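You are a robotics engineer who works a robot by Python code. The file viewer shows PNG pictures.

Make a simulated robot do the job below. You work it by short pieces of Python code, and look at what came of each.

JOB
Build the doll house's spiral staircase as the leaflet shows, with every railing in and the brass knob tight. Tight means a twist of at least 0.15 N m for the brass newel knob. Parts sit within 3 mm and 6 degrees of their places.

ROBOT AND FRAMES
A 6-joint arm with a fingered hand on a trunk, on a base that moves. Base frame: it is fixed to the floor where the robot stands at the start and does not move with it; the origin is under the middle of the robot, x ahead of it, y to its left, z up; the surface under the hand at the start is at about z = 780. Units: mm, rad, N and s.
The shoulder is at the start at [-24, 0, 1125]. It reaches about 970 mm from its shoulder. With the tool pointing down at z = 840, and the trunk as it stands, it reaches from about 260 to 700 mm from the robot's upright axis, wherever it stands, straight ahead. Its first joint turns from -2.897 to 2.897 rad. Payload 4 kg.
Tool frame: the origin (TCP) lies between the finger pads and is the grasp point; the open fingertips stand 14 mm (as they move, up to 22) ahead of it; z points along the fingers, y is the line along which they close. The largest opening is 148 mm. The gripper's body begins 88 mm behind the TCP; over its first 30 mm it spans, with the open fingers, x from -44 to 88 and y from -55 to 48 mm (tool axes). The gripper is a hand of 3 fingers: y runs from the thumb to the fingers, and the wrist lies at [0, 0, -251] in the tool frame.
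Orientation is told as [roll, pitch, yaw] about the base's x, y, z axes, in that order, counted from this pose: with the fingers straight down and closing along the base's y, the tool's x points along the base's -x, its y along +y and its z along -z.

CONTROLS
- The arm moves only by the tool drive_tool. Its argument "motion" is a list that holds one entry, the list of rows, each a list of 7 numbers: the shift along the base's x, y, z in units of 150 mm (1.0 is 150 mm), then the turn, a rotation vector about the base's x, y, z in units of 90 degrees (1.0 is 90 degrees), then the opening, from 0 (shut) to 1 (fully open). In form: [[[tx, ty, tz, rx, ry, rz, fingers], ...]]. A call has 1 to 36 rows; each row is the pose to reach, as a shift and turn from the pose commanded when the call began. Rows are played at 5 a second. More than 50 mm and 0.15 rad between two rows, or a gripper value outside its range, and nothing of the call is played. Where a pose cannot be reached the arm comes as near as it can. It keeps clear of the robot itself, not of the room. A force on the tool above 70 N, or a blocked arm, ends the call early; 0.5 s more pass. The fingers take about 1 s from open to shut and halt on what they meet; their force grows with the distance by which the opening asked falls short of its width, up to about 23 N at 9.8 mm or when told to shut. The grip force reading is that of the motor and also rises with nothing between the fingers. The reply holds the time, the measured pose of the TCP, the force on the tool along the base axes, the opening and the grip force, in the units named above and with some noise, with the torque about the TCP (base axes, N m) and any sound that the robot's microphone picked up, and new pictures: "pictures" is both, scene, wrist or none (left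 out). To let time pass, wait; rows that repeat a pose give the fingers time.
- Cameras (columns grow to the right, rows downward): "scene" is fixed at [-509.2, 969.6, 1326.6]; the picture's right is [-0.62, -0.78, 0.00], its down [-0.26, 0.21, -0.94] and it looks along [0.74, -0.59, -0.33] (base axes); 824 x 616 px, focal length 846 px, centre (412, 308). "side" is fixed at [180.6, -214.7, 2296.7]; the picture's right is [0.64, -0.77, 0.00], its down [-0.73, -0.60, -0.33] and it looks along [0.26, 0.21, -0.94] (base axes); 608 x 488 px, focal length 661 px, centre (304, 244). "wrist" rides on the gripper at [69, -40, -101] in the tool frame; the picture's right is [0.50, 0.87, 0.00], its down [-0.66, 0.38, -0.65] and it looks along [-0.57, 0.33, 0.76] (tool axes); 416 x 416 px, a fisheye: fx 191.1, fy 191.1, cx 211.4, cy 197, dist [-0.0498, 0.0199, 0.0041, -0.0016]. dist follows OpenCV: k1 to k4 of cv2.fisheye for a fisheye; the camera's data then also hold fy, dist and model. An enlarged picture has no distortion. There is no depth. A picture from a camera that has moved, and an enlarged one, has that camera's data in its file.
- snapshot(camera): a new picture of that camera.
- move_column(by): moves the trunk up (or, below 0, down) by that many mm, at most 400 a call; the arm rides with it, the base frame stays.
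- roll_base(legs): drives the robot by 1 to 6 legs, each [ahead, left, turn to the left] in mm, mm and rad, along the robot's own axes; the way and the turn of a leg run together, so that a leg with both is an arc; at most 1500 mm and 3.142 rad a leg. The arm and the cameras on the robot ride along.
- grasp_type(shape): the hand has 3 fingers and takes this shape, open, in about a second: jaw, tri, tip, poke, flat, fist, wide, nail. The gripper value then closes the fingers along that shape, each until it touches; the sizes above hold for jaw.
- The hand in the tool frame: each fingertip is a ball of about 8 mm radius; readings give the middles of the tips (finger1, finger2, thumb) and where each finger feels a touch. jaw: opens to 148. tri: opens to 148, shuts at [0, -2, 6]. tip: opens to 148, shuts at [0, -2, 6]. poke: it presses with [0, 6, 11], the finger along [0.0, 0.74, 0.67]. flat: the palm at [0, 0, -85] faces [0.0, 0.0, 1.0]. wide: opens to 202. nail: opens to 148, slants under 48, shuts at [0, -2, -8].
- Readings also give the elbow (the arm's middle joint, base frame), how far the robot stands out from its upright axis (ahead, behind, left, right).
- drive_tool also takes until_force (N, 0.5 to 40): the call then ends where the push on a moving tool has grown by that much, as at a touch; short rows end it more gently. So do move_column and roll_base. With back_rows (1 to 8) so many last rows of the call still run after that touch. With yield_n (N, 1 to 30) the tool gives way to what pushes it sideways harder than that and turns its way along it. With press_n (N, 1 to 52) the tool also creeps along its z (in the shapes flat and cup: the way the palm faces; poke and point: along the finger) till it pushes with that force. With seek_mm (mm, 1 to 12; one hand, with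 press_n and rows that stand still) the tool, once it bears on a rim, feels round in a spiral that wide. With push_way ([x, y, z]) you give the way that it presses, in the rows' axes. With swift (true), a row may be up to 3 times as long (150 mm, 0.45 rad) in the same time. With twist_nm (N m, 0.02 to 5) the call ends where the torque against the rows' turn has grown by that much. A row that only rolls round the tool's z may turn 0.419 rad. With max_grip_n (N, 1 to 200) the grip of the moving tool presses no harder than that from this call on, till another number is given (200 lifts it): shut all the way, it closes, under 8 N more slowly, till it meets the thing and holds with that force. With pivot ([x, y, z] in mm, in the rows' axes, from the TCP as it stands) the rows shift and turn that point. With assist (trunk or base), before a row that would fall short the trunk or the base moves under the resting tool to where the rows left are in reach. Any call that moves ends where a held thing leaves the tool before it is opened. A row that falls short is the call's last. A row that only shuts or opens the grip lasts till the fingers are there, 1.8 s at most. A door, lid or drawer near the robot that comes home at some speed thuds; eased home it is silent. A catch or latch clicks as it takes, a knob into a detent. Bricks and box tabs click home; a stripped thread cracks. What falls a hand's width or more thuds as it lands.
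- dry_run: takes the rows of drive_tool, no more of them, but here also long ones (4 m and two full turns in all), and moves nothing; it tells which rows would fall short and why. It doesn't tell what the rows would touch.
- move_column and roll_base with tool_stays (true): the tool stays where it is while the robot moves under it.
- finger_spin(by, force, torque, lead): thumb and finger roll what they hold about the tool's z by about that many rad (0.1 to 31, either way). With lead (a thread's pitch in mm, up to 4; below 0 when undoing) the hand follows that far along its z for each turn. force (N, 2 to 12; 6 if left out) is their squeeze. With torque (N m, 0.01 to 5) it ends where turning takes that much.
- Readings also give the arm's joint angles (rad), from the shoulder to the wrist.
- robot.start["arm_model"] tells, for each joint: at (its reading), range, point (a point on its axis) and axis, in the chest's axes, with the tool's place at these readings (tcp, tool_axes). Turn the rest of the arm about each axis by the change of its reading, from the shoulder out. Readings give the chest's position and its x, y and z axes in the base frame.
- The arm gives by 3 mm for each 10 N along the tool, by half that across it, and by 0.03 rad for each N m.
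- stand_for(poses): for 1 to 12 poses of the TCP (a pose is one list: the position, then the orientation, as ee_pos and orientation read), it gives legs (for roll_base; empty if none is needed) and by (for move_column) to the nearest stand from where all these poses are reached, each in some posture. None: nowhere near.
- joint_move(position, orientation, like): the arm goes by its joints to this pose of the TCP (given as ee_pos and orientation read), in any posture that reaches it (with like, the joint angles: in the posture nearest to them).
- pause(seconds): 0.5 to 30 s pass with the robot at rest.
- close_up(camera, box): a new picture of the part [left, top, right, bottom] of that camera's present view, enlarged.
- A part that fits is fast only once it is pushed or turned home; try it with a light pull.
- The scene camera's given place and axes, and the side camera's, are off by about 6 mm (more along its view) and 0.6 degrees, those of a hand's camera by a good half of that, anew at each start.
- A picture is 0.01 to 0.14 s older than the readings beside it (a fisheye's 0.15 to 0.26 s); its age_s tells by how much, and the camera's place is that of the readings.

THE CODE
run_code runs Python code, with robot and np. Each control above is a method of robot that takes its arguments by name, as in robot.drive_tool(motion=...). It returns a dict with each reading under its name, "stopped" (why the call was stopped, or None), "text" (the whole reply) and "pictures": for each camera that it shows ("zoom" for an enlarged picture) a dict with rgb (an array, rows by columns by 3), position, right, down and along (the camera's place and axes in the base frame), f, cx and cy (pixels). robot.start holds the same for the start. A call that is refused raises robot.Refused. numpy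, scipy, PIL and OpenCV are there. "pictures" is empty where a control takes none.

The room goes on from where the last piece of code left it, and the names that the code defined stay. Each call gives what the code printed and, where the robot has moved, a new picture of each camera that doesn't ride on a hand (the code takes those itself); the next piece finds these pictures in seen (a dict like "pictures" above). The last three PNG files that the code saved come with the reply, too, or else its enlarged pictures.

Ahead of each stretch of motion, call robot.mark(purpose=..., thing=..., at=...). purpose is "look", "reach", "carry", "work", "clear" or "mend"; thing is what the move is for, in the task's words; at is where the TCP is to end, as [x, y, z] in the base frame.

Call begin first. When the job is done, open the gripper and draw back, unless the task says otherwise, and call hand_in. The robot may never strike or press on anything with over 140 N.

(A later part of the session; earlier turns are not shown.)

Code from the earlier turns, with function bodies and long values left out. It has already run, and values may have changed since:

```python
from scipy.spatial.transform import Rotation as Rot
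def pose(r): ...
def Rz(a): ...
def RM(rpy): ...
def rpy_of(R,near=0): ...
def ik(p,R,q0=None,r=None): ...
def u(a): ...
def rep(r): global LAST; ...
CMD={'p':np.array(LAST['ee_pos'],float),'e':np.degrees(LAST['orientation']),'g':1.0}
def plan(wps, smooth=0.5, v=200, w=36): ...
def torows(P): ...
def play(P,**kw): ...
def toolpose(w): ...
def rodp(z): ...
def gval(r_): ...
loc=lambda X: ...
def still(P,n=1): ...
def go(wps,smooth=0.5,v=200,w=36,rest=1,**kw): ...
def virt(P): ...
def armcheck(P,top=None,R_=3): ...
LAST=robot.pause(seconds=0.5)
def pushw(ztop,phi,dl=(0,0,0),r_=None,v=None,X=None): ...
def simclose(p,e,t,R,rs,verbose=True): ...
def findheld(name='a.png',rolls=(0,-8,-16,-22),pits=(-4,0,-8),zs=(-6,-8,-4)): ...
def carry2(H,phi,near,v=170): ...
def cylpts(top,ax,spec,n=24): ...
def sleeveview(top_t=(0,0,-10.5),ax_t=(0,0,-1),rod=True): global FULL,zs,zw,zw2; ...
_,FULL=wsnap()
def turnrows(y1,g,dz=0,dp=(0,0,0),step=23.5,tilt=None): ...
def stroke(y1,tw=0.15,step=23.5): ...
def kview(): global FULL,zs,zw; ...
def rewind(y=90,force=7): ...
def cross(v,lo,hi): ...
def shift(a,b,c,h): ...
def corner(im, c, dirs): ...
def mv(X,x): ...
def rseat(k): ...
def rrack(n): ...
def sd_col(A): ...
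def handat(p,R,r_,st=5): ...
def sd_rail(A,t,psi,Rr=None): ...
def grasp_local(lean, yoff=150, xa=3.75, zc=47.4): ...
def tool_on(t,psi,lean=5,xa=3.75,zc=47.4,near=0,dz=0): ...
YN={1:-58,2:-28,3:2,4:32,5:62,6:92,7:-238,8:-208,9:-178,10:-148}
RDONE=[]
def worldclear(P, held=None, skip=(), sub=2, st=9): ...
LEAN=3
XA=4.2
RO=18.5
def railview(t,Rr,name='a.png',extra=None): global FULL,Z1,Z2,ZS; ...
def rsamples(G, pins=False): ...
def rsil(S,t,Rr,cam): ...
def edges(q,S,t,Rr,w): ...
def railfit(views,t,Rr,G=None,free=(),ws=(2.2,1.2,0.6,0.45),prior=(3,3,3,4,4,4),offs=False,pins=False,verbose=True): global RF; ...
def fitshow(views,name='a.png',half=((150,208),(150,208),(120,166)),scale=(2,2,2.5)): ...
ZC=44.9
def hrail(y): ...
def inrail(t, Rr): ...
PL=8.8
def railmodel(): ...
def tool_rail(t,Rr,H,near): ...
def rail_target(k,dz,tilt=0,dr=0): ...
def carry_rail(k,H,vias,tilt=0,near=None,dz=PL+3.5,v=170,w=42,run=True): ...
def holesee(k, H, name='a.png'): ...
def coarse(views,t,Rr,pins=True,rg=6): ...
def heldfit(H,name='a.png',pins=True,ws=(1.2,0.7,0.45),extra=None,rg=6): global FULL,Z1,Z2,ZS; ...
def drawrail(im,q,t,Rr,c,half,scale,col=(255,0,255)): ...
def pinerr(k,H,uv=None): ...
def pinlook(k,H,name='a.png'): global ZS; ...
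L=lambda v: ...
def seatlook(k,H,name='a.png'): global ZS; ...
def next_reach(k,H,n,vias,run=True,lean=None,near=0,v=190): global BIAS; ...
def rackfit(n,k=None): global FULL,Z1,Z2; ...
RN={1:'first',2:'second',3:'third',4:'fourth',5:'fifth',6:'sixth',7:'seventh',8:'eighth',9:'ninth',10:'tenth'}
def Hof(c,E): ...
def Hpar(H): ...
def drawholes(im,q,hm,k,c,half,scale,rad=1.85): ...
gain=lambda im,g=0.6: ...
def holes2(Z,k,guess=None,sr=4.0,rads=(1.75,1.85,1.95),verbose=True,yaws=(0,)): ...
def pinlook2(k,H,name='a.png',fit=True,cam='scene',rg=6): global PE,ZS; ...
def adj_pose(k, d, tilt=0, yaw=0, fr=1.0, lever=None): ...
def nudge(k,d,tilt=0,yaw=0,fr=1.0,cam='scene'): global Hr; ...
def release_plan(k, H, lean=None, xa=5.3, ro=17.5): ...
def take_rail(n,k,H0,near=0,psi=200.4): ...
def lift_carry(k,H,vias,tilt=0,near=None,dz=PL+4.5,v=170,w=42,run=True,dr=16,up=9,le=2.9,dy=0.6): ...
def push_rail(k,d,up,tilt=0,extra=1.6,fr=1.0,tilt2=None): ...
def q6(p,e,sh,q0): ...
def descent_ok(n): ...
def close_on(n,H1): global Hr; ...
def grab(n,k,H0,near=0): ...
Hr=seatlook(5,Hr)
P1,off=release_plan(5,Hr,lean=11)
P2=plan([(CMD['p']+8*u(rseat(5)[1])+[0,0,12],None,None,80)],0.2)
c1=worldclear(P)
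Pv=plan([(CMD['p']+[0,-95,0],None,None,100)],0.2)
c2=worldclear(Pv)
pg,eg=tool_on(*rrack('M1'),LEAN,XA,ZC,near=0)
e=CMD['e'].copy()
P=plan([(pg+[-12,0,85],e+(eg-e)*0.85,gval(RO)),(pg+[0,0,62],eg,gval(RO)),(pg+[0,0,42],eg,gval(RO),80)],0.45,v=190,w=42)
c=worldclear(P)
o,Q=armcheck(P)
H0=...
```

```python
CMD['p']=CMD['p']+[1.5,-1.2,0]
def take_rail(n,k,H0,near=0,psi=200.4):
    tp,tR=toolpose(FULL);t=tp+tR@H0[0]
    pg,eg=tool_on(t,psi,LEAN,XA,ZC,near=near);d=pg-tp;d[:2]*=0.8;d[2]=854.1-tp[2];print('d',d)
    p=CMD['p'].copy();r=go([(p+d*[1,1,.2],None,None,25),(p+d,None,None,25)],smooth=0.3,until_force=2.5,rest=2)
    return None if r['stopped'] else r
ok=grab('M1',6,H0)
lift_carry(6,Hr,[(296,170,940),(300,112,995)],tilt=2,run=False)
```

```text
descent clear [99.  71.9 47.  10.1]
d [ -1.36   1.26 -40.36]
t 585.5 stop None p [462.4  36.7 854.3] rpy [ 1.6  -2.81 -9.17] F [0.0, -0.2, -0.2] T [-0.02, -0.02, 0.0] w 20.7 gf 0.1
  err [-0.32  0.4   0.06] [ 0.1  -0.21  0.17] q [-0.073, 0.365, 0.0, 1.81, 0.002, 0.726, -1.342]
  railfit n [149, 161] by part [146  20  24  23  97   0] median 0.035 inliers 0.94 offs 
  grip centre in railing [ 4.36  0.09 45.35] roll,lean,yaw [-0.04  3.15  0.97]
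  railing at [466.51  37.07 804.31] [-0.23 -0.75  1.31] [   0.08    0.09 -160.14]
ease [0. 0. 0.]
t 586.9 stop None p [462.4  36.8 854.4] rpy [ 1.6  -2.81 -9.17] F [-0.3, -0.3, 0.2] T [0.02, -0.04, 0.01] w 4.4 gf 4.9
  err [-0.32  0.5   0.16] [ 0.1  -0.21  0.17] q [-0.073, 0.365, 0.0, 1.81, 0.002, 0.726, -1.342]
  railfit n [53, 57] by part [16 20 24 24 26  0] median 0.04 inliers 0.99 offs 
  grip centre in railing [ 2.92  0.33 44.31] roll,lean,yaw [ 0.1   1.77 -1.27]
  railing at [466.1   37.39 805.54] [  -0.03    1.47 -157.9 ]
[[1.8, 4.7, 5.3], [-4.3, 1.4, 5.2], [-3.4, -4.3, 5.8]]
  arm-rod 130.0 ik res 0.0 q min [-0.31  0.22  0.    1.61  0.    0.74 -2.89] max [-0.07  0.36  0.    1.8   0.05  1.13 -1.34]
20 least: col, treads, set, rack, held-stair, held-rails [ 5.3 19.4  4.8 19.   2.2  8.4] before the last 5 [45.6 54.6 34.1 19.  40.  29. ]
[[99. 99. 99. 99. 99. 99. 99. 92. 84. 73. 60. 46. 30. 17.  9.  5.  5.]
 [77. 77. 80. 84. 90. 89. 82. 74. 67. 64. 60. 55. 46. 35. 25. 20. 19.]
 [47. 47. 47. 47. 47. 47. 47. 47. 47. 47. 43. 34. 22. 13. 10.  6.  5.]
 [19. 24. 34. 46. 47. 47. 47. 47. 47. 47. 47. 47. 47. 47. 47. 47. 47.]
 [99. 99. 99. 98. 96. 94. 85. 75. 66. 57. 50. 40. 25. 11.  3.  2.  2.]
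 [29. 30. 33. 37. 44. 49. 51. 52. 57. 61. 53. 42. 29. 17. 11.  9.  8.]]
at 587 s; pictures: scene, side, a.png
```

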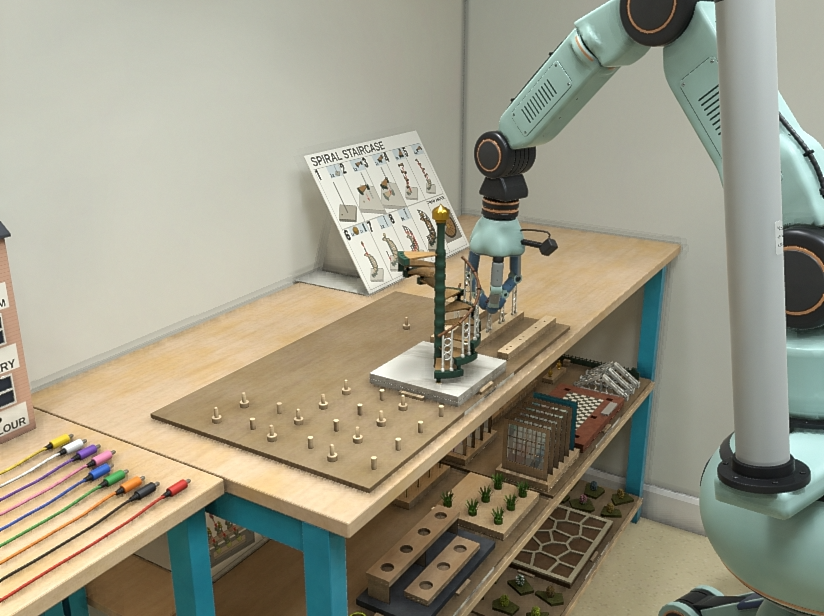

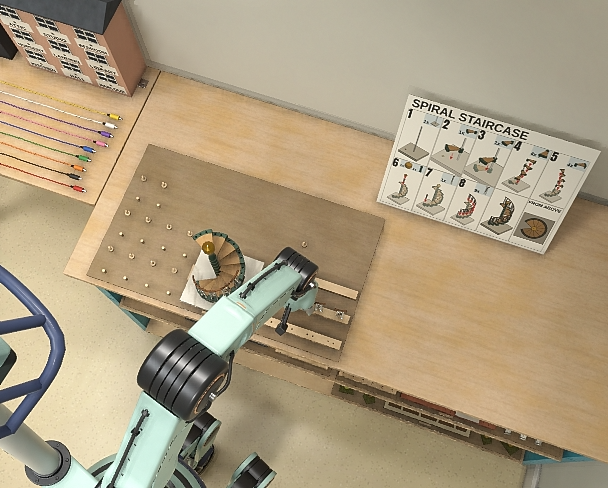

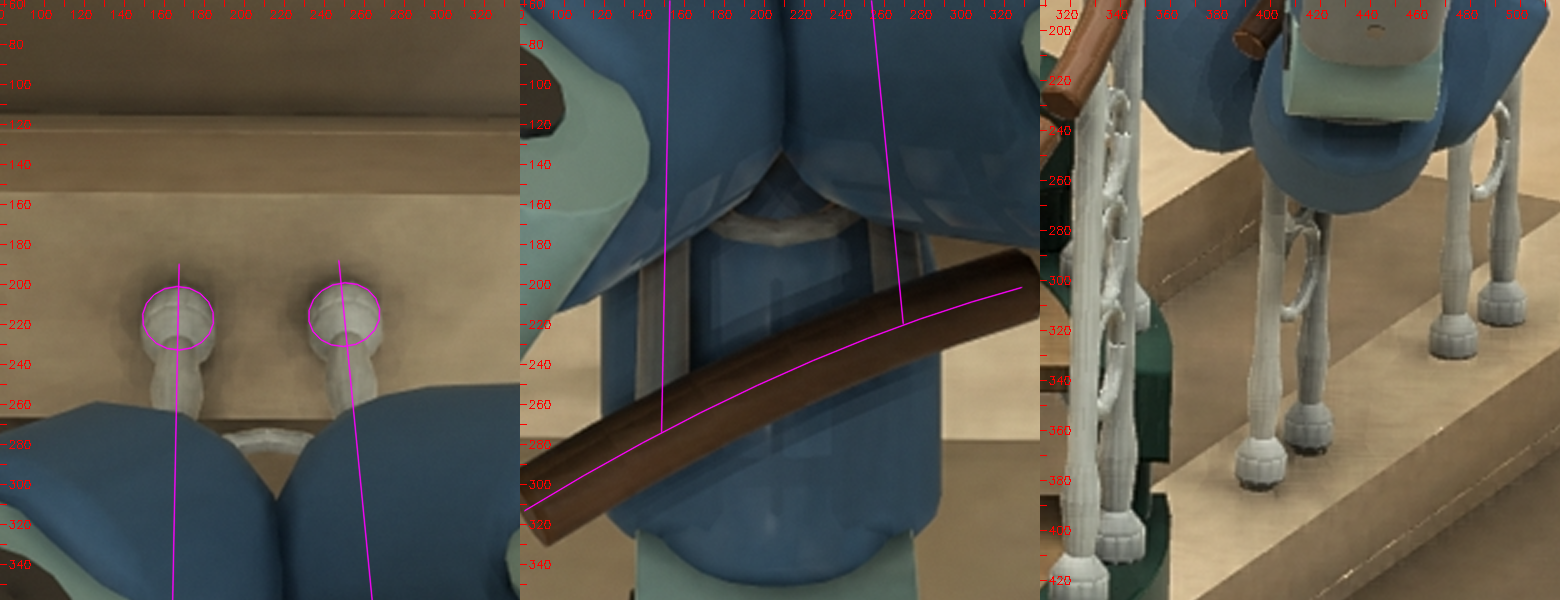

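```python
def lift_carry(k,H,vias,tilt=0,near=None,dz=PL+4.5,v=170,w=42,run=True,dr=16,up=9,le=2.9,dy=0.3,dx=0.8):
    near=YN[k] if near is None else near;psi=rseat(k)[1]
    c_,E_=Hpar(H);He=Hof([3.1,c_[1]+0.1,c_[2]-0.4],[E_[0]+0.5,le,E_[2]*0.6])
    P0=plan([(CMD['p']+[0,0,7],None,None,25),(CMD['p']+[0,0,17],None,None,60)],0.01);c=virt(P0)
    p1,e1=tool_rail(*rail_target(k,dz,tilt,dx),He,near);p2,e2=tool_rail(*rail_target(k,dz+up,tilt,dr),He,near);p1=p1+dy*u(psi+90);p2=p2+(dy+1.5)*u(psi+90)
    e=CMD['e'].copy();pts=[CMD['p'],CMD['p']+[0,0,12]]+[rodp(z)+R_*u(a) for a,R_,z in vias]+[p2];L=np.cumsum([0]+[np.linalg.norm(b-a) for a,b in zip(pts[:-1],pts[1:])])
    wps=[(pt,e+(e2-e)*np.clip((l-L[1])/(L[-1]-L[1])*1.04,0,1),None) for pt,l in zip(pts[1:],L[1:])]+[(p1+[0,0,3],e1,None,55),(p1,e1,None,25)]
    P=plan(wps,0.45,v=v,w=w);cl=worldclear(P,He);CMD.update(c);P=np.r_[P0,P];o,Q=armcheck(P)
    print(len(P),'least: col, treads, set, rack, held-stair, held-rails',cl.min(0).round(1),'before the last 5',cl[:-5].min(0).round(1))
    print(robot.dry_run(motion=[torows(P[::-1][::2][::-1])])['text'][:300])
    if run and cl[:-5].min()>6 and cl.min()>1 and o[:,1].max()<1 and np.abs(Q[:,6]).max()<2.97 and o[:,0].min()>15:
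        robot.mark(purpose='carry',thing=RN[k]+' railing',at=p1.tolist());r=play(still(P,2));return He if not r['stopped'] else None
    print(cl.T.round(0));return None
def nudge(k,d,tilt=0,yaw=0,fr=1.0,cam='scene'):
    global Hr
    p,e=adj_pose(k,d,tilt,yaw,fr);P=plan([(p,e,None,12)],0.2,w=10);print(worldclear(P,Hr).min(0).round(1),p-CMD['p'],e-CMD['e'])
    play(still(P,3));Hr=pinlook2(k,Hr,cam=cam)
He=lift_carry(6,Hr,[(296,170,940),(300,112,995)],tilt=2)
if He is not None: Hr=pinlook2(6,He);print(LAST['touch'])
```

```text
arm-rod 130.0 ik res 0.0 q min [-0.31  0.22  0.    1.61  0.    0.74 -2.89] max [-0.07  0.36  0.    1.8   0.05  1.13 -1.34]
20 least: col, treads, set, rack, held-stair, held-rails [ 5.9 20.   4.7 19.   2.7  8.4] before the last 5 [46.3 55.  34.6 19.  40.7 28.5]
every row is in reach
fingertips at the last pose, as now bent (base frame): [[423.0, 148.0, 973.0], [422.0, 164.0, 973.0], [435.0, 156.0, 973.0]]
t 591.4 stop None p [427.8 153.3 978.3] rpy [ 1.95 -4.58 91.16] F [0.3, 0.3, -0.5] T [0.0, 0.01, -0.02] w 3.2 gf 4.9
  err [-0.14 -1.6   0.68] [-0.01 -0.05 -0.05] q [-0.304, 0.218, 0.0, 1.66, 0.035, 1.094, -2.878]
  railfit n [43, 51] by part [15 16 12 22 25  4] median 0.052 inliers 0.78 offs 
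  grip centre in railing [ 3.6   0.16 44.79] roll,lean,yaw [0.52 2.26 0.45]
  railing at [424.34 160.25 927.79] [  0.1    2.69 -59.36]
  holes [(54.4, 1.75, 0), (55.7, 1.85, 0), (53.2, 1.95, 0)] seen points [45 41] off (out,along) [0.4 0. ]
  TIP-HOLE (out,along,up) [-1.12  0.49  3.14] with depth bias [-2.11  0.47  1.51] railing roll,tilt,yaw [ 0.1   2.69 -1.43] ray [-0.52 -0.01 -0.86]
[[1.7, 6.0, 6.6], [-4.3, 1.8, 4.8], [-2.6, -3.9, 5.4]]
at 591 s; pictures: scene, side, a.png
```

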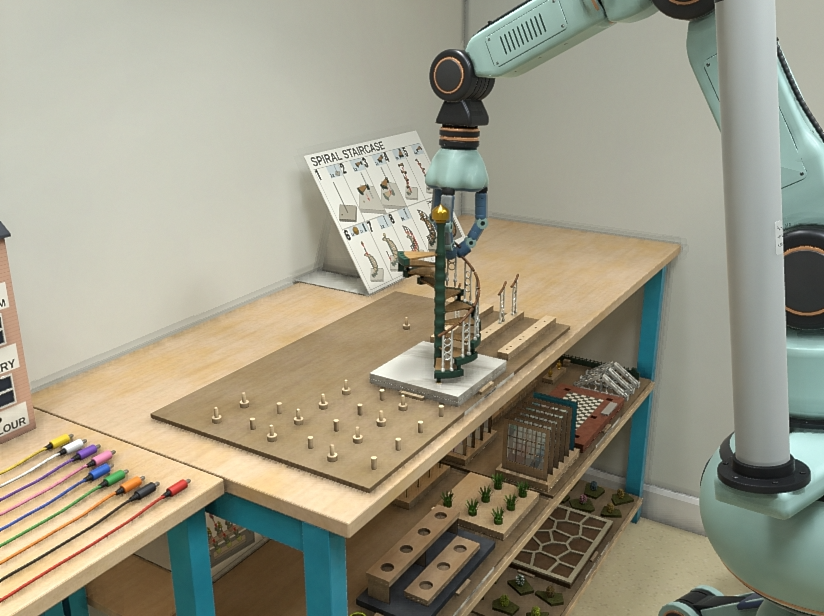

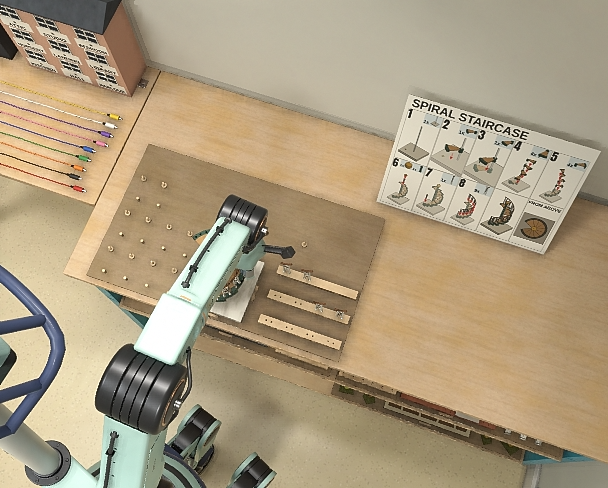

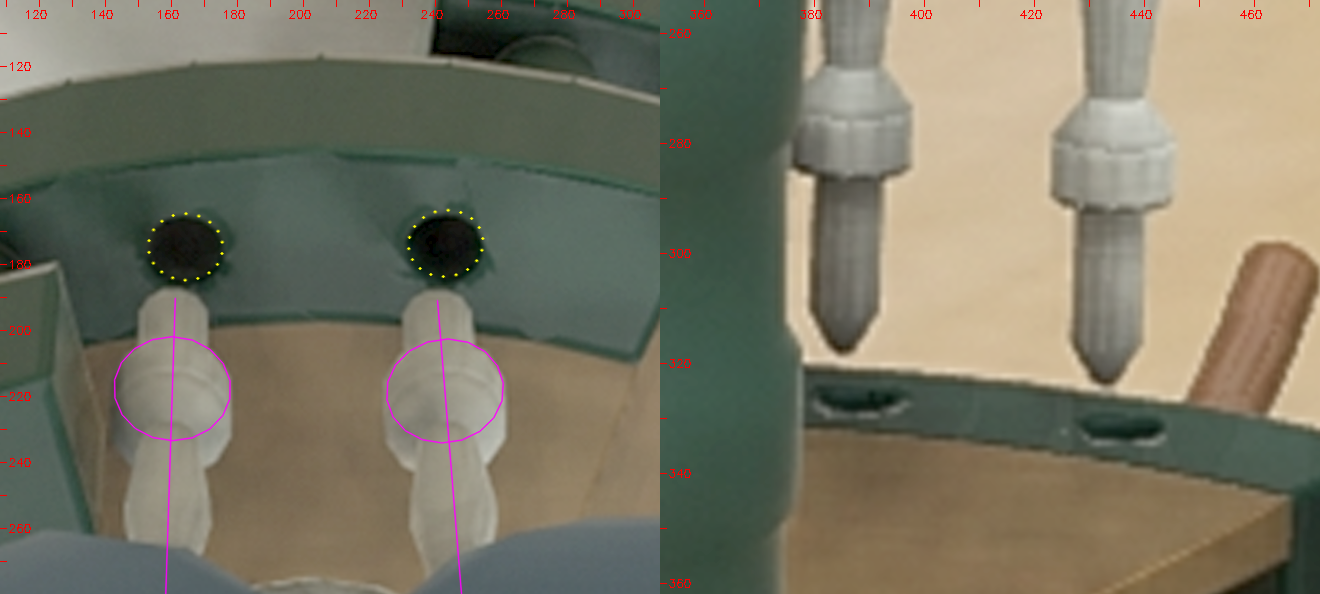

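```python
nudge(6,[1.3,-0.4,-1.0],tilt=1.9,fr=0.8)
p2,e2=adj_pose(6,[0,0,-12],1.5);print(worldclear(plan([(p2,e2,None,10)],0.2),Hr).T.round(1))
```

```text
[ 6.  20.   4.7 47.   2.3  8.5] [ 0.2  -0.66 -0.93] [-0.24  0.59  1.17]
t 592.5 stop None p [427.6 153.7 977.4] rpy [ 1.95 -3.84 92.53] F [-0.6, -0.8, -0.5] T [0.01, 0.0, -0.01] w 3.2 gf 5.0
  err [-0.54 -0.54  0.71] [0.23 0.1  0.16] q [-0.309, 0.222, 0.0, 1.656, 0.019, 1.1, -2.892]
  railfit n [45, 54] by part [16 16 14 24 25  4] median 0.051 inliers 0.82 offs 
  grip centre in railing [ 3.71  0.15 44.88] roll,lean,yaw [0.3  2.29 0.59]
  railing at [423.83 158.33 928.48] [ -0.09   2.04 -57.96]
  holes [(38.7, 1.75, 0), (38.6, 1.85, 0), (36.3, 1.95, 0)] seen points [30 31] off (out,along) [-0.2 -1. ]
  TIP-HOLE (out,along,up) [ 0.93 -0.01  3.82] with depth bias [-0.03 -0.06  2.19] railing roll,tilt,yaw [-0.09  2.04 -0.03] ray [-0.51 -0.03 -0.86]
[[ 6.4  6.6  6.6  6.7  7.2  7.1  7.2]
 [19.7 18.7 17.7 16.9 16.  15.  14.5]
 [ 4.4  3.9  3.9  4.1  4.6  5.4  6.1]
 [47.  47.  47.  47.  47.  47.  47. ]
 [ 1.6 -0.4 -2.4 -4.4 -5.6 -5.6 -5.5]
 [ 8.5  8.5  7.1  5.5  4.   2.8  2.3]]
at 593 s; pictures: scene, side, a.png
```

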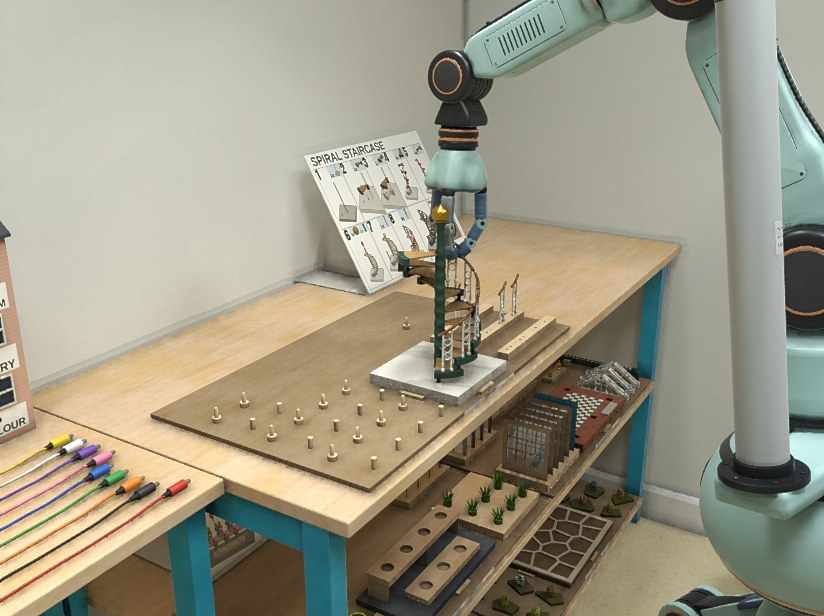

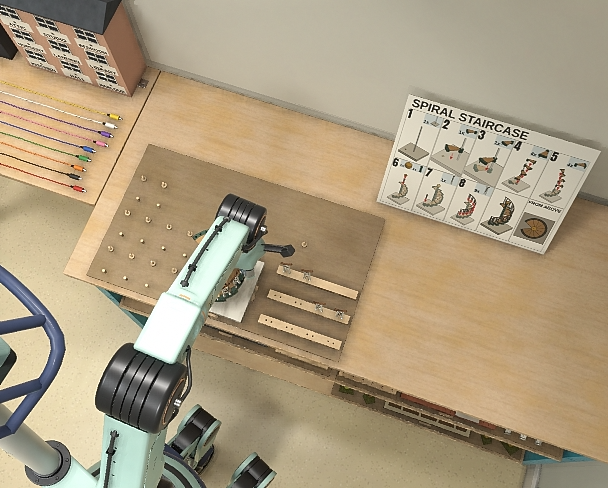

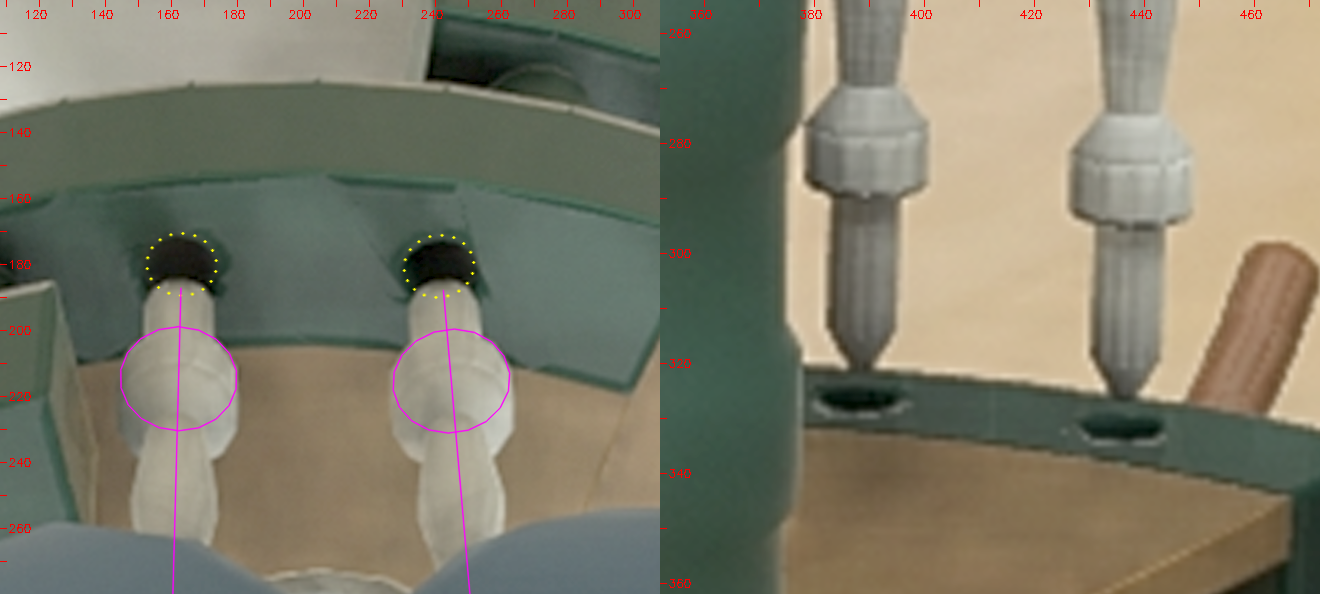

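```python
r=push_rail(6,[0.1,0.0],1.5,tilt=1.8,tilt2=0.8,extra=1.5);Hr=seatlook(6,Hr)
for le in (9,10,11):
    P1,off=release_plan(6,Hr,lean=le);BIAS=np.r_[-off,0,0,0];print(le,worldclear(P1).T[:2].round(1));BIAS=np.zeros(6);armcheck(P1)
```

```text
[ 5.8 13.5  3.6 47.  -5.5  2. ]
t 594.3 stop None p [428.1 154.9 966.8] rpy [ 1.09 -3.15 92.59] F [0.0, 0.4, 0.9] T [0.02, 0.03, 0.03] w 3.8 gf 4.7
  err [ 0.65 -0.28  1.79] [ 0.06 -0.25  0.15] q [-0.318, 0.227, 0.0, 1.681, 0.002, 1.059, -2.876]
  railfit n [52, 55] by part [15 20 24 25 23  0] median 0.057 inliers 0.93 offs 
  grip centre in railing [ 3.34  0.21 44.24] roll,lean,yaw [1.14 1.84 0.52]
  railing at [425.88 158.79 917.  ] [ -0.43   1.44 -57.9 ]
  from seat [1.75 0.99 1.14] [-0.43  1.44  0.03] touch [True, True, True]
9 [[ 3.8  3.9  4.1  3.3 -0.6 -0.7 -0.2]
 [11.1 11.4 11.9 13.4 16.3 20.2 26. ]]
  arm-rod 124.0 ik res 0.0 q min [-0.31  0.22  0.    1.58  0.02  1.06 -2.96] max [-0.27  0.25  0.    1.68  0.11  1.21 -2.89]
10 [[ 3.8  4.   4.6  4.5  0.3  0.3  0.7]
 [11.1 11.5 12.1 13.7 16.4 20.3 26.3]]
  arm-rod 124.0 ik res 0.0 q min [-0.31  0.22  0.    1.57  0.02  1.06 -2.98] max [-0.26  0.25  0.    1.68  0.13  1.22 -2.89]
11 [[ 3.8  4.1  5.1  5.8  1.3  1.2  1.7]
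 [11.1 11.6 12.4 13.9 16.5 20.4 26.5]]
  arm-rod 124.0 ik res 0.0 q min [-0.31  0.22  0.    1.57  0.02  1.06 -3.  ] max [-0.25  0.26  0.    1.68  0.15  1.23 -2.89]
at 594 s; pictures: scene, side, a.png
```

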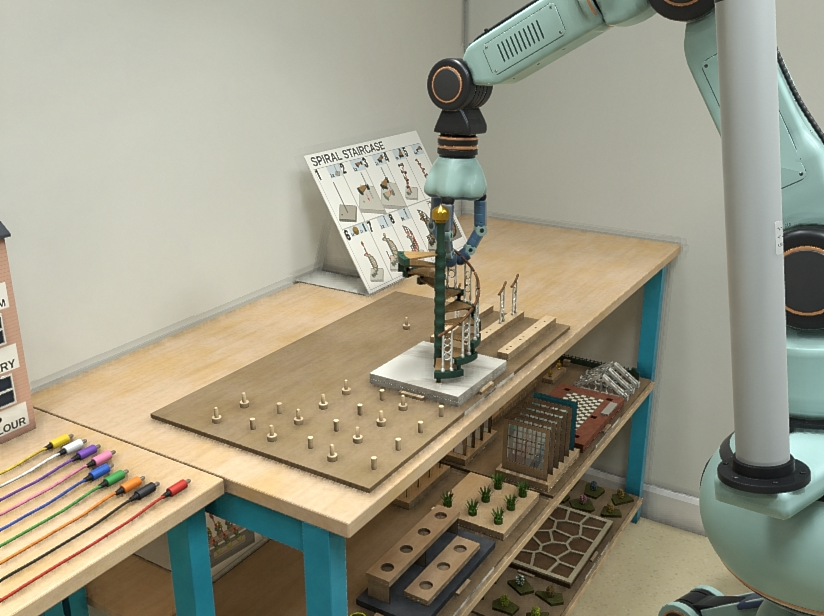

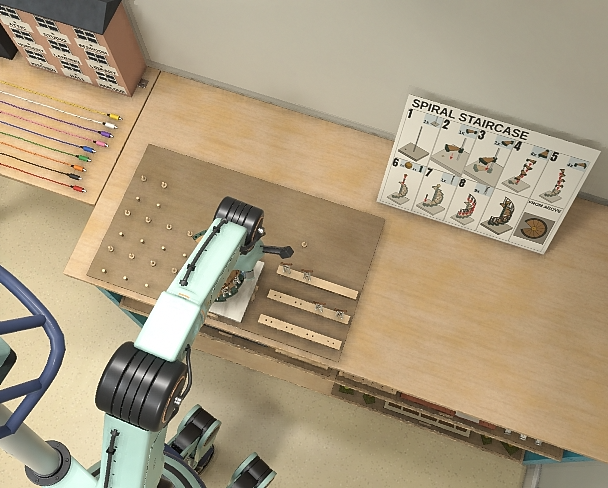

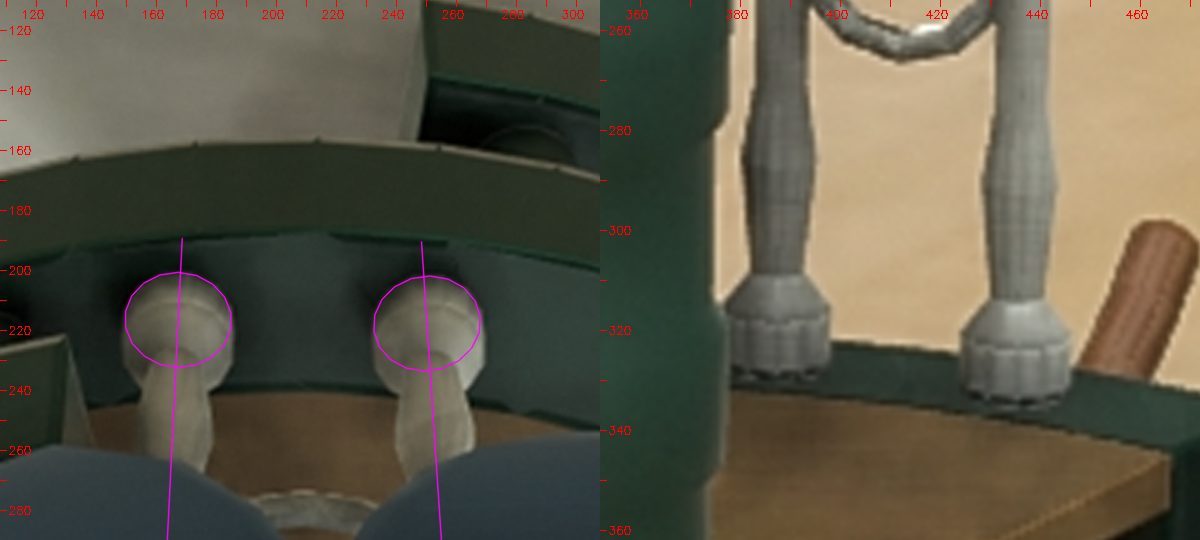

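```python
def static_clear(k,le,yo,xa,ro,y=0,dzs=(2,12,22,32,42),z0=44):
    ts,psi=rseat(k);out=[]
    for dz in dzs:
        p,R=grasp_local(le,yo,xa,z0+dz);p=ts+Rz(psi)@(p+[0,y,0]);R=Rz(psi)@R;A,rad=handat(p,R,ro,9)
        near=np.linalg.norm(A-(ts+[0,0,35]),axis=1)<90
        out.append([(sd_col(A)-rad).min(),(sd_rail(A[near],ts,psi)-rad[near] if np.ndim(rad) else sd_rail(A[near],ts,psi)-rad).min(),(sd_rail(A[near],*rseat(k-1))-(rad[near] if np.ndim(rad) else rad)).min()])
    return np.min(out,0)
res=[]
for le in (10,12,14,16):
  for yo in (138,144,150):
    for xa in (4.5,5.3,6.1):
      for ro in (15.5,16.5,17.5):
        c=static_clear(6,le,yo,xa,ro);res.append((c.min(),le,yo,xa,ro,*c))
res.sort(reverse=True)
for x in res[:25]:
    p,R=grasp_local(x[1],x[2],x[3],86);ts,psi=rseat(6);q,_=ik(ts+Rz(psi)@p,Rz(psi)@R);print(np.round(x,1),q[6].round(2))
```

```text
[  3.   14.  150.    4.5  17.5   3.    3.    4.6] -3.02
[  2.8  14.  144.    4.5  17.5   3.6   3.    2.8] -2.92
[  2.8  16.  150.    4.5  17.5   5.    2.8   4.4] -3.05
[  2.7  16.  144.    4.5  17.5   5.6   2.7   2.7] -2.95
[  2.4  12.  144.    5.3  17.5   2.4   2.4   3.7] -2.89
[  2.3  12.  144.    4.5  16.5   2.6   2.3   2.4] -2.89
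[  2.2  14.  150.    5.3  17.5   3.8   2.2   5.4] -3.02
[  2.2  14.  144.    5.3  17.5   4.4   2.2   3.6] -2.92
[  2.   14.  144.    4.5  16.5   4.5   2.    2.3] -2.92
[  2.   14.  150.    4.5  16.5   4.    2.    4. ] -3.02
[  2.   16.  150.    5.3  17.5   5.8   2.    5.2] -3.05
[  2.   12.  150.    4.5  16.5   2.    2.2   4.1] -2.99
[  2.   12.  138.    5.3  17.5   3.5   2.3   2. ] -2.79
[  2.   16.  144.    5.3  17.5   6.4   2.    3.5] -2.95
[  1.9  14.  138.    5.3  17.5   5.4   2.1   1.9] -2.81
[  1.8  12.  150.    5.3  17.5   1.8   2.4   5.5] -2.99
[  1.8  16.  150.    4.5  16.5   6.    1.8   3.9] -3.05
[  1.8  16.  144.    4.5  16.5   6.5   1.8   2.2] -2.95
[  1.8  16.  138.    5.3  17.5   7.4   1.8   1.8] -2.84
[  1.8  10.  138.    6.1  17.5   2.4   1.8   2.8] -2.76
[  1.7  10.  138.    5.3  17.5   1.7   2.5   2.1] -2.75
[  1.6  10.  138.    5.3  16.5   2.5   1.6   1.6] -2.75
[  1.6  12.  144.    6.1  17.5   3.2   1.6   4.5] -2.89
[  1.6  12.  144.    4.5  17.5   1.6   3.    2.9] -2.89
[  1.6  12.  150.    6.1  17.5   2.6   1.6   6.3] -3.0
at 594 s; pictures: none, as the robot has not moved
```

```python
def release_plan(k,H,lean=14,xa=4.8,ro=17.5,yo=150):
    ts,psi=rseat(k);Rt=RM(CMD['e']);Rr=Rt@H[1];t=CMD['p']+Rt@H[0];c=Rr.T@(CMD['p']+Rt@[0,0,4.7]-t)
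    def wp(le,x,y,z,r_,v):
        p,R=grasp_local(le,yo,x,z);return (t+Rz(psi)@(p+[0,y,0]),rpy_of(Rz(psi)@R,CMD['e'][2]),gval(r_),v)
    g=CMD['p']+Rt@[0,0,4.7];dR=Rot.from_rotvec(np.radians(1.2)*u(psi+90)).as_matrix()
    P0=np.array([np.r_[g-dR@Rt@[0,0,4.7]+0.4*u(psi),rpy_of(dR@Rt,CMD['e'][2]),gval(13.0)]]);cc=virt(P0)
    P=plan([wp(lean,xa,0.3,c[2]+2,ro,14),wp(lean,xa,0,c[2]+22,ro,55),wp(lean,xa+1,0,c[2]+42,ro,80)],0.2,w=20);CMD.update(cc)
    return np.r_[P0,P],t-ts
def next_reach(k,H,n,vias,run=True,near=0,v=190,**rel):
    global BIAS
    P1,off=release_plan(k,H,**rel);BIAS=np.r_[-off,0,0,0]
    if k not in RDONE: RDONE.append(k)
    c1=worldclear(P1);c=virt(P1);BIAS=np.zeros(6)
    pg,eg=tool_on(*rrack(n),LEAN,XA,ZC,near=near);e=CMD['e'].copy();p=CMD['p'].copy();psi=rseat(k)[1]
    pts=[p,p+26*u(psi)+[0,0,10]]+[rodp(z)+R_*u(a) for a,R_,z in vias]+[pg+[0,0,68]];L=np.cumsum([0]+[np.linalg.norm(b-a) for a,b in zip(pts[:-1],pts[1:])])
    wps=[(pt,e+(eg-e)*np.clip((l-L[1])/(L[-1]-L[1]),0,1),gval(RO)) for pt,l in zip(pts[1:],L[1:])]+[(pg+[0,0,42],eg,gval(RO),80)]
    P2=plan(wps,0.45,v=v,w=42);c2=worldclear(P2);CMD.update(c);o,Q=armcheck(np.r_[P1,P2])
    print('release',c1.T[:3].round(1).tolist(),'\nway',len(P2),c2.min(0).round(1),c2[3:].min(0).round(1))
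    if not run or c2[3:].min()<7 or c1[2:].min()<0.5 or np.abs(Q[:,6]).max()>2.97 or o[:,0].min()<15: print(c2.T.round(0));return None
    robot.mark(purpose='clear',thing=RN[k]+' railing',at=P1[-1,:3].tolist());r=play(P1)
    if r['stopped']: return None
    robot.mark(purpose='reach',thing=RN[k+1]+' railing',at=pg.tolist());r=play(still(P2,2))
    return None if r['stopped'] else rackfit(n,k)
H0=next_reach(6,Hr,'M2',[(298,150,1005)],lean=14,yo=144,xa=4.8)
```

```text
arm-rod 124.0 ik res 0.0 q min [-0.31  0.21  0.    1.53  0.02  0.85 -2.94] max [ 0.03  0.34  0.    1.71  0.2   1.27 -1.45]
release [[3.8, 4.1, 5.1, 6.7, 8.4, 7.0, 4.0, 4.3, 5.0], [11.1, 11.6, 12.3, 13.5, 14.6, 15.9, 18.5, 22.3, 27.5], [-0.4, 1.6, 2.4, 3.4, 4.3, 2.7, 3.1, 6.7, 11.0]] 
way 16 [11.5 34.5 15.3 13.8] [57.5 76.6 36.6 13.8]
t 596.6 stop None p [ 427.   151.2 1007.1] rpy [  8.48 -11.06  85.43] F [0.2, 0.5, 0.1] T [0.02, 0.0, 0.03] w 20.4 gf 0.1
  err [-1.22 -1.59  0.14] [0.14 0.23 0.18] q [-0.223, 0.234, 0.0, 1.557, 0.197, 1.258, -2.925]
t 600.2 stop None p [479.4 -12.  895. ] rpy [ 1.43 -2.29 -9.  ] F [0.9, 0.5, 0.2] T [0.01, -0.02, 0.03] w 22.3 gf 0.0
  err [-0.55 -1.22  0.41] [-0.07  0.31  0.34] q [0.026, 0.342, 0.0, 1.705, 0.033, 0.86, -1.459]
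  railfit n [206, 214] by part [163  39  46  64 108   0] median 0.036 inliers 0.95 offs 
  grip centre in railing [ 3.79  1.23 85.99] roll,lean,yaw [-0.15  2.61  0.82]
  railing at [484.1   -8.05 803.38] [-0.01  1.16  0.38] [   0.04    0.09 -159.89]
at 600 s; pictures: scene, side, a.png
```

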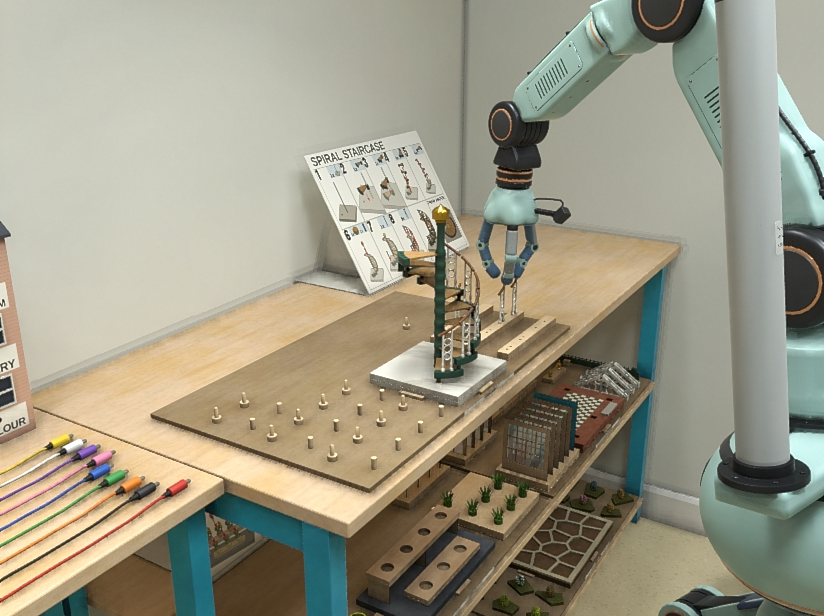

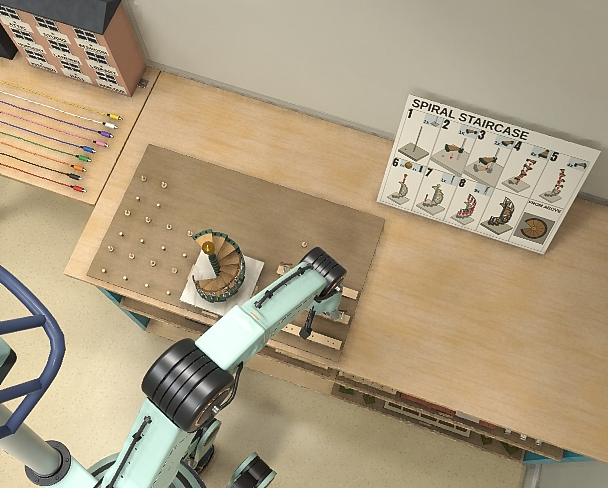

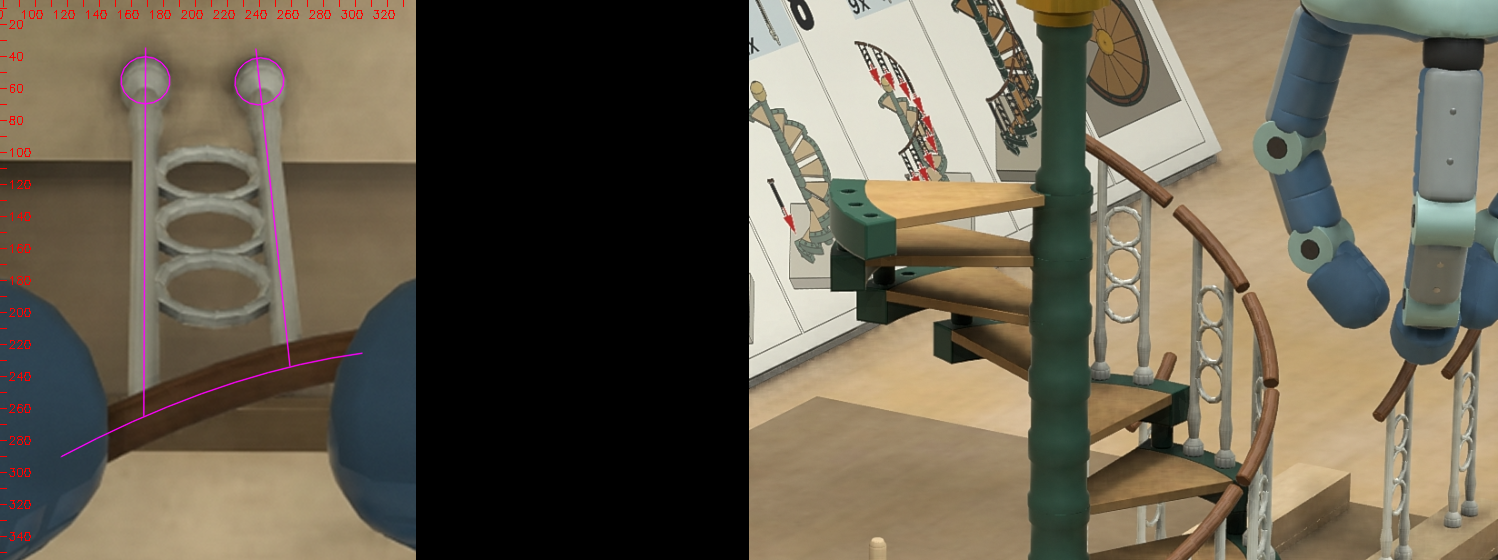

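```python
ok=grab('M2',7,H0)
for k in (7,8,9,10):
    print(k,[(le,[static_clear(k,le,150,3.1+dx,10,dzs=(dz,))[0].round(1) for dz,dx in ((13,1),(6,0.7),(0,0.5))]) for le in (3,4.5,6,7.5)])
lift_carry(7,Hr,[(298,212,925),(316,160,990),(329,112,1018)],tilt=3.5,run=False)
```

```text
descent clear [99. 99. 47. 12.]
d [ -0.54   0.79 -39.95]
t 602.8 stop None p [478.9  -9.7 854. ] rpy [ 1.43 -2.29 -9.  ] F [0.8, -0.3, -0.1] T [0.04, 0.02, -0.01] w 22.3 gf 0.1
  err [-0.51  0.29 -0.64] [-0.07  0.31  0.34] q [0.024, 0.4, 0.0, 1.742, 0.035, 0.768, -1.461]
  railfit n [150, 154] by part [135  20  23  29  97   0] median 0.034 inliers 0.91 offs 
  grip centre in railing [ 4.64 -0.35 46.12] roll,lean,yaw [-0.11  2.66  0.97]
  railing at [483.15  -9.28 802.83] [-0.96 -0.07 -0.17] [   0.01    0.09 -160.02]
ease [-0.75  0.84 -1.06]
t 604.4 stop None p [479.6 -11.5 854.6] rpy [ 1.38 -2.52 -9.05] F [0.4, 0.8, -1.2] T [-0.01, -0.03, -0.03] w 3.6 gf 5.5
  err [-0.81 -0.98  1.02] [-0.13  0.08  0.28] q [0.026, 0.403, 0.0, 1.738, 0.035, 0.768, -1.463]
  railfit n [51, 58] by part [17 20 24 26 22  0] median 0.037 inliers 0.91 offs 
  grip centre in railing [ 2.48  1.28 43.86] roll,lean,yaw [-0.72  1.06 -0.7 ]
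  railing at [483.43  -8.92 805.21] [   0.69    1.59 -158.34]
[[2.9, 3.3, 5.2], [-2.9, 1.6, 4.9], [-3.3, -4.1, 5.4]]
7 [(3, [np.float64(-0.2), np.float64(0.6), np.float64(1.4)]), (4.5, [np.float64(1.1), np.float64(2.0), np.float64(2.8)]), (6, [np.float64(2.4), np.float64(2.9), np.float64(3.9)]), (7.5, [np.float64(3.7), np.float64(3.9), np.float64(5.1)])]
8 [(3, [np.float64(0.6), np.float64(-0.5), np.float64(-0.7)]), (4.5, [np.float64(2.2), np.float64(0.8), np.float64(0.6)]), (6, [np.float64(3.8), np.float64(2.1), np.float64(1.9)]), (7.5, [np.float64(5.4), np.float64(3.4), np.float64(3.2)])]
9 [(3, [np.float64(9.1), np.float64(6.0), np.float64(3.0)]), (4.5, [np.float64(10.1), np.float64(7.2), np.float64(4.6)]), (6, [np.float64(11.1), np.float64(8.3), np.float64(6.0)]), (7.5, [np.float64(12.1), np.float64(9.5), np.float64(7.4)])]
10 [(3, [np.float64(16.0), np.float64(13.0), np.float64(10.4)]), (4.5, [np.float64(16.8), np.float64(13.9), np.float64(11.5)]), (6, [np.float64(17.5), np.float64(14.8), np.float64(12.5)]), (7.5, [np.float64(18.2), np.float64(15.6), np.float64(13.4)])]
  arm-rod 155.0 ik res 0.0 q min [-0.34  0.33  0.    1.23 -0.12  0.77 -1.46] max [0.02 0.42 0.   1.74 0.03 1.42 2.92]
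35 least: col, treads, set, rack, held-stair, held-rails [ 5.8 27.8  6.  18.7  2.8  8.9] before the last 5 [41.7 56.8 29.  18.7 34.6 25.1]
every row is in reach
fingertips at the last pose, as now bent (base frame): [[452.0, 172.0, 990.0], [442.0, 184.0, 991.0], [458.0, 184.0, 990.0]]
[[99. 99. 99. 99. 99. 99. 99. 99. 84. 73. 66. 65. 66. 73. 83. 96. 99. 99. 97. 95. 94. 91. 89. 77. 66. 54. 42. 30. 19. 10.  6.  6.]
 [99. 99. 99. 99. 99. 99. 99. 99. 99. 93. 90. 90. 95. 99. 96. 94. 91. 90. 89. 87. 85. 83. 78. 75. 73. 66. 57. 47. 40. 33. 29. 28.]
 [47. 47. 47. 47. 47. 47. 47. 47. 47. 47. 47. 47. 47. 47. 47. 47. 47. 47. 47. 47. 47. 47. 47. 47. 45. 38. 29. 21. 14. 11.  7.  6.]
 [19. 23. 31. 39. 47. 47. 47. 47. 47. 47. 47. 47. 47. 47. 47. 47. 47. 47. 47. 47. 47. 47. 47. 47. 47. 47. 47. 47. 47. 47. 47. 47.]
 [99. 99. 99. 99. 99. 99. 99. 99. 99. 99. 99. 99. 99. 99. 99. 99. 99. 96. 90. 83. 75. 68. 62. 56. 52. 46. 35. 22. 11.  4.  3.  3.]
 [29. 30. 33. 36. 40. 40. 35. 31. 27. 25. 25. 27. 30. 35. 41. 47. 50. 53. 57. 62. 66. 71. 64. 58. 52. 46. 39. 28. 18. 12.  9.  9.]]
at 604 s; pictures: scene, side, a.png
```

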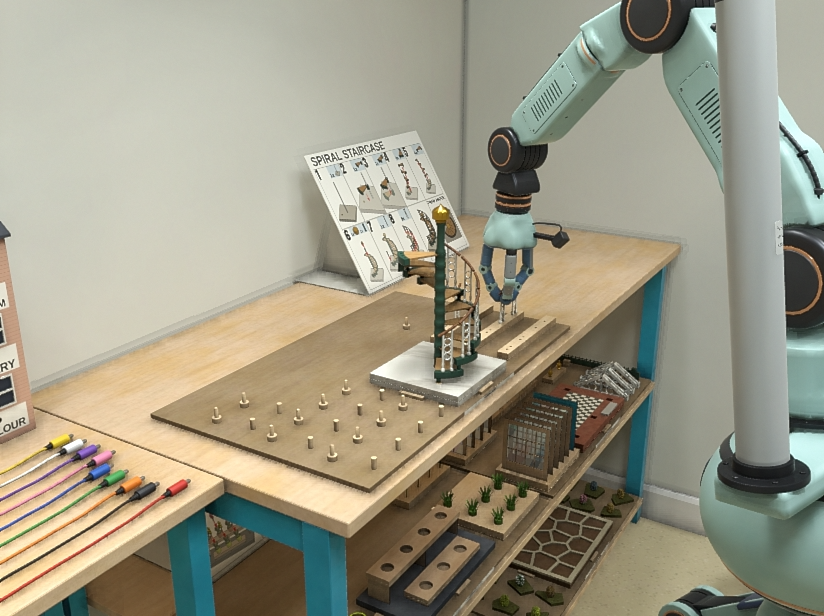

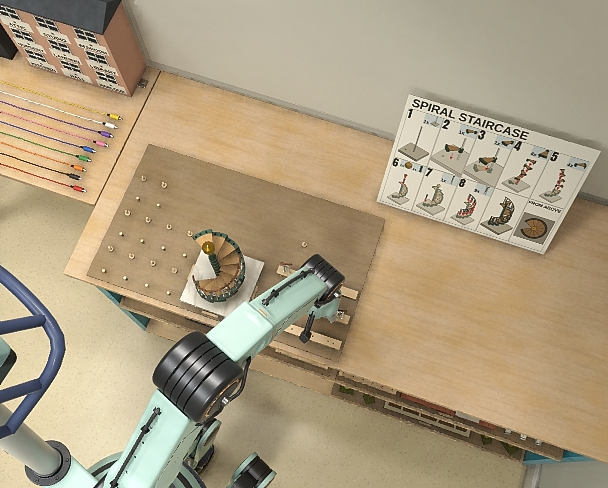

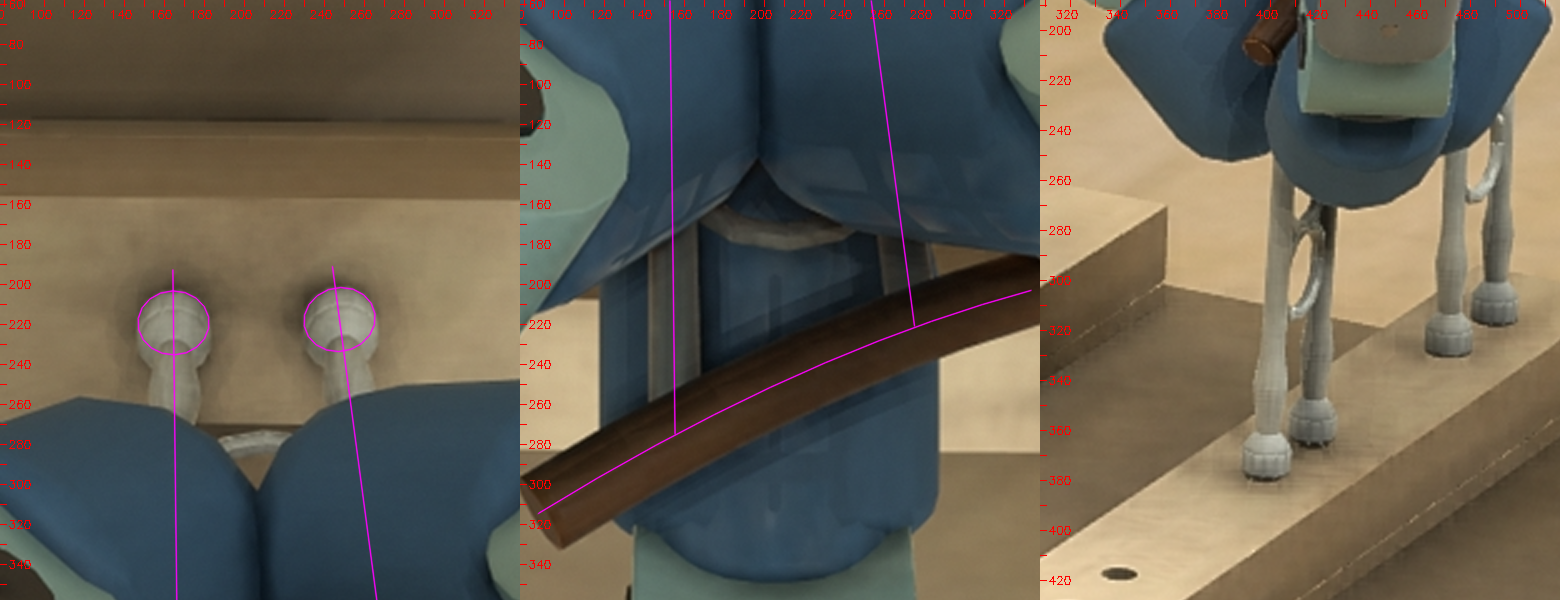

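```python
He=lift_carry(7,Hr,[(298,212,925),(316,160,990),(329,112,1018)],tilt=3.5,le=2.3,dx=0.8)
if He is not None: Hr=pinlook2(7,He,cam='side');print(LAST['touch'])
```

```text
arm-rod 154.0 ik res 0.0 q min [-0.35  0.33  0.    1.24 -0.12  0.77 -1.46] max [0.02 0.42 0.   1.74 0.03 1.41 2.93]
35 least: col, treads, set, rack, held-stair, held-rails [ 5.3 27.7  6.  18.7  2.8  8.9] before the last 5 [41.2 56.6 28.9 18.7 34.6 25. ]
every row is in reach
fingertips at the last pose, as now bent (base frame): [[452.0, 172.0, 990.0], [442.0, 184.0, 991.0], [458.0, 184.0, 990.0]]
t 611.7 stop None p [449.5 179.1 998.2] rpy [  3.32  -4.87 121.7 ] F [0.5, -0.2, 0.0] T [0.04, 0.02, -0.02] w 3.3 gf 5.1
t 612.0 stop None p [449.6 179.1 998.2] rpy [  3.32  -4.87 121.7 ] F [-0.4, -0.2, 0.0] T [-0.03, -0.03, -0.02] w 3.3 gf 5.1
  err [-2.02 -0.14  3.18] [0.2  0.03 0.17] q [-0.347, 0.325, 0.0, 1.436, 0.005, 1.278, 2.929]
  railfit n [48, 66] by part [17 20 12 35 26  4] median 0.065 inliers 0.68 offs 
  grip centre in railing [ 3.01  1.53 44.5 ] roll,lean,yaw [-0.73  3.52  3.13]
  railing at [446.36 180.17 948.23] [  0.07   2.35 -31.41]
  holes [(37.7, 1.75, 0), (35.0, 1.85, 0), (31.0, 1.95, 0)] seen points [22 32] off (out,along) [ 0.6 -0.2]
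  TIP-HOLE (out,along,up) [1.52 0.29 5.57] with depth bias [0.52 0.22 3.95] railing roll,tilt,yaw [ 0.07  2.35 -3.48] ray [-0.53 -0.03 -0.85]
[[1.7, 6.7, 5.3], [-4.1, 1.8, 5.6], [-3.7, -4.3, 6.3]]
at 612 s; pictures: scene, side, a.png
```

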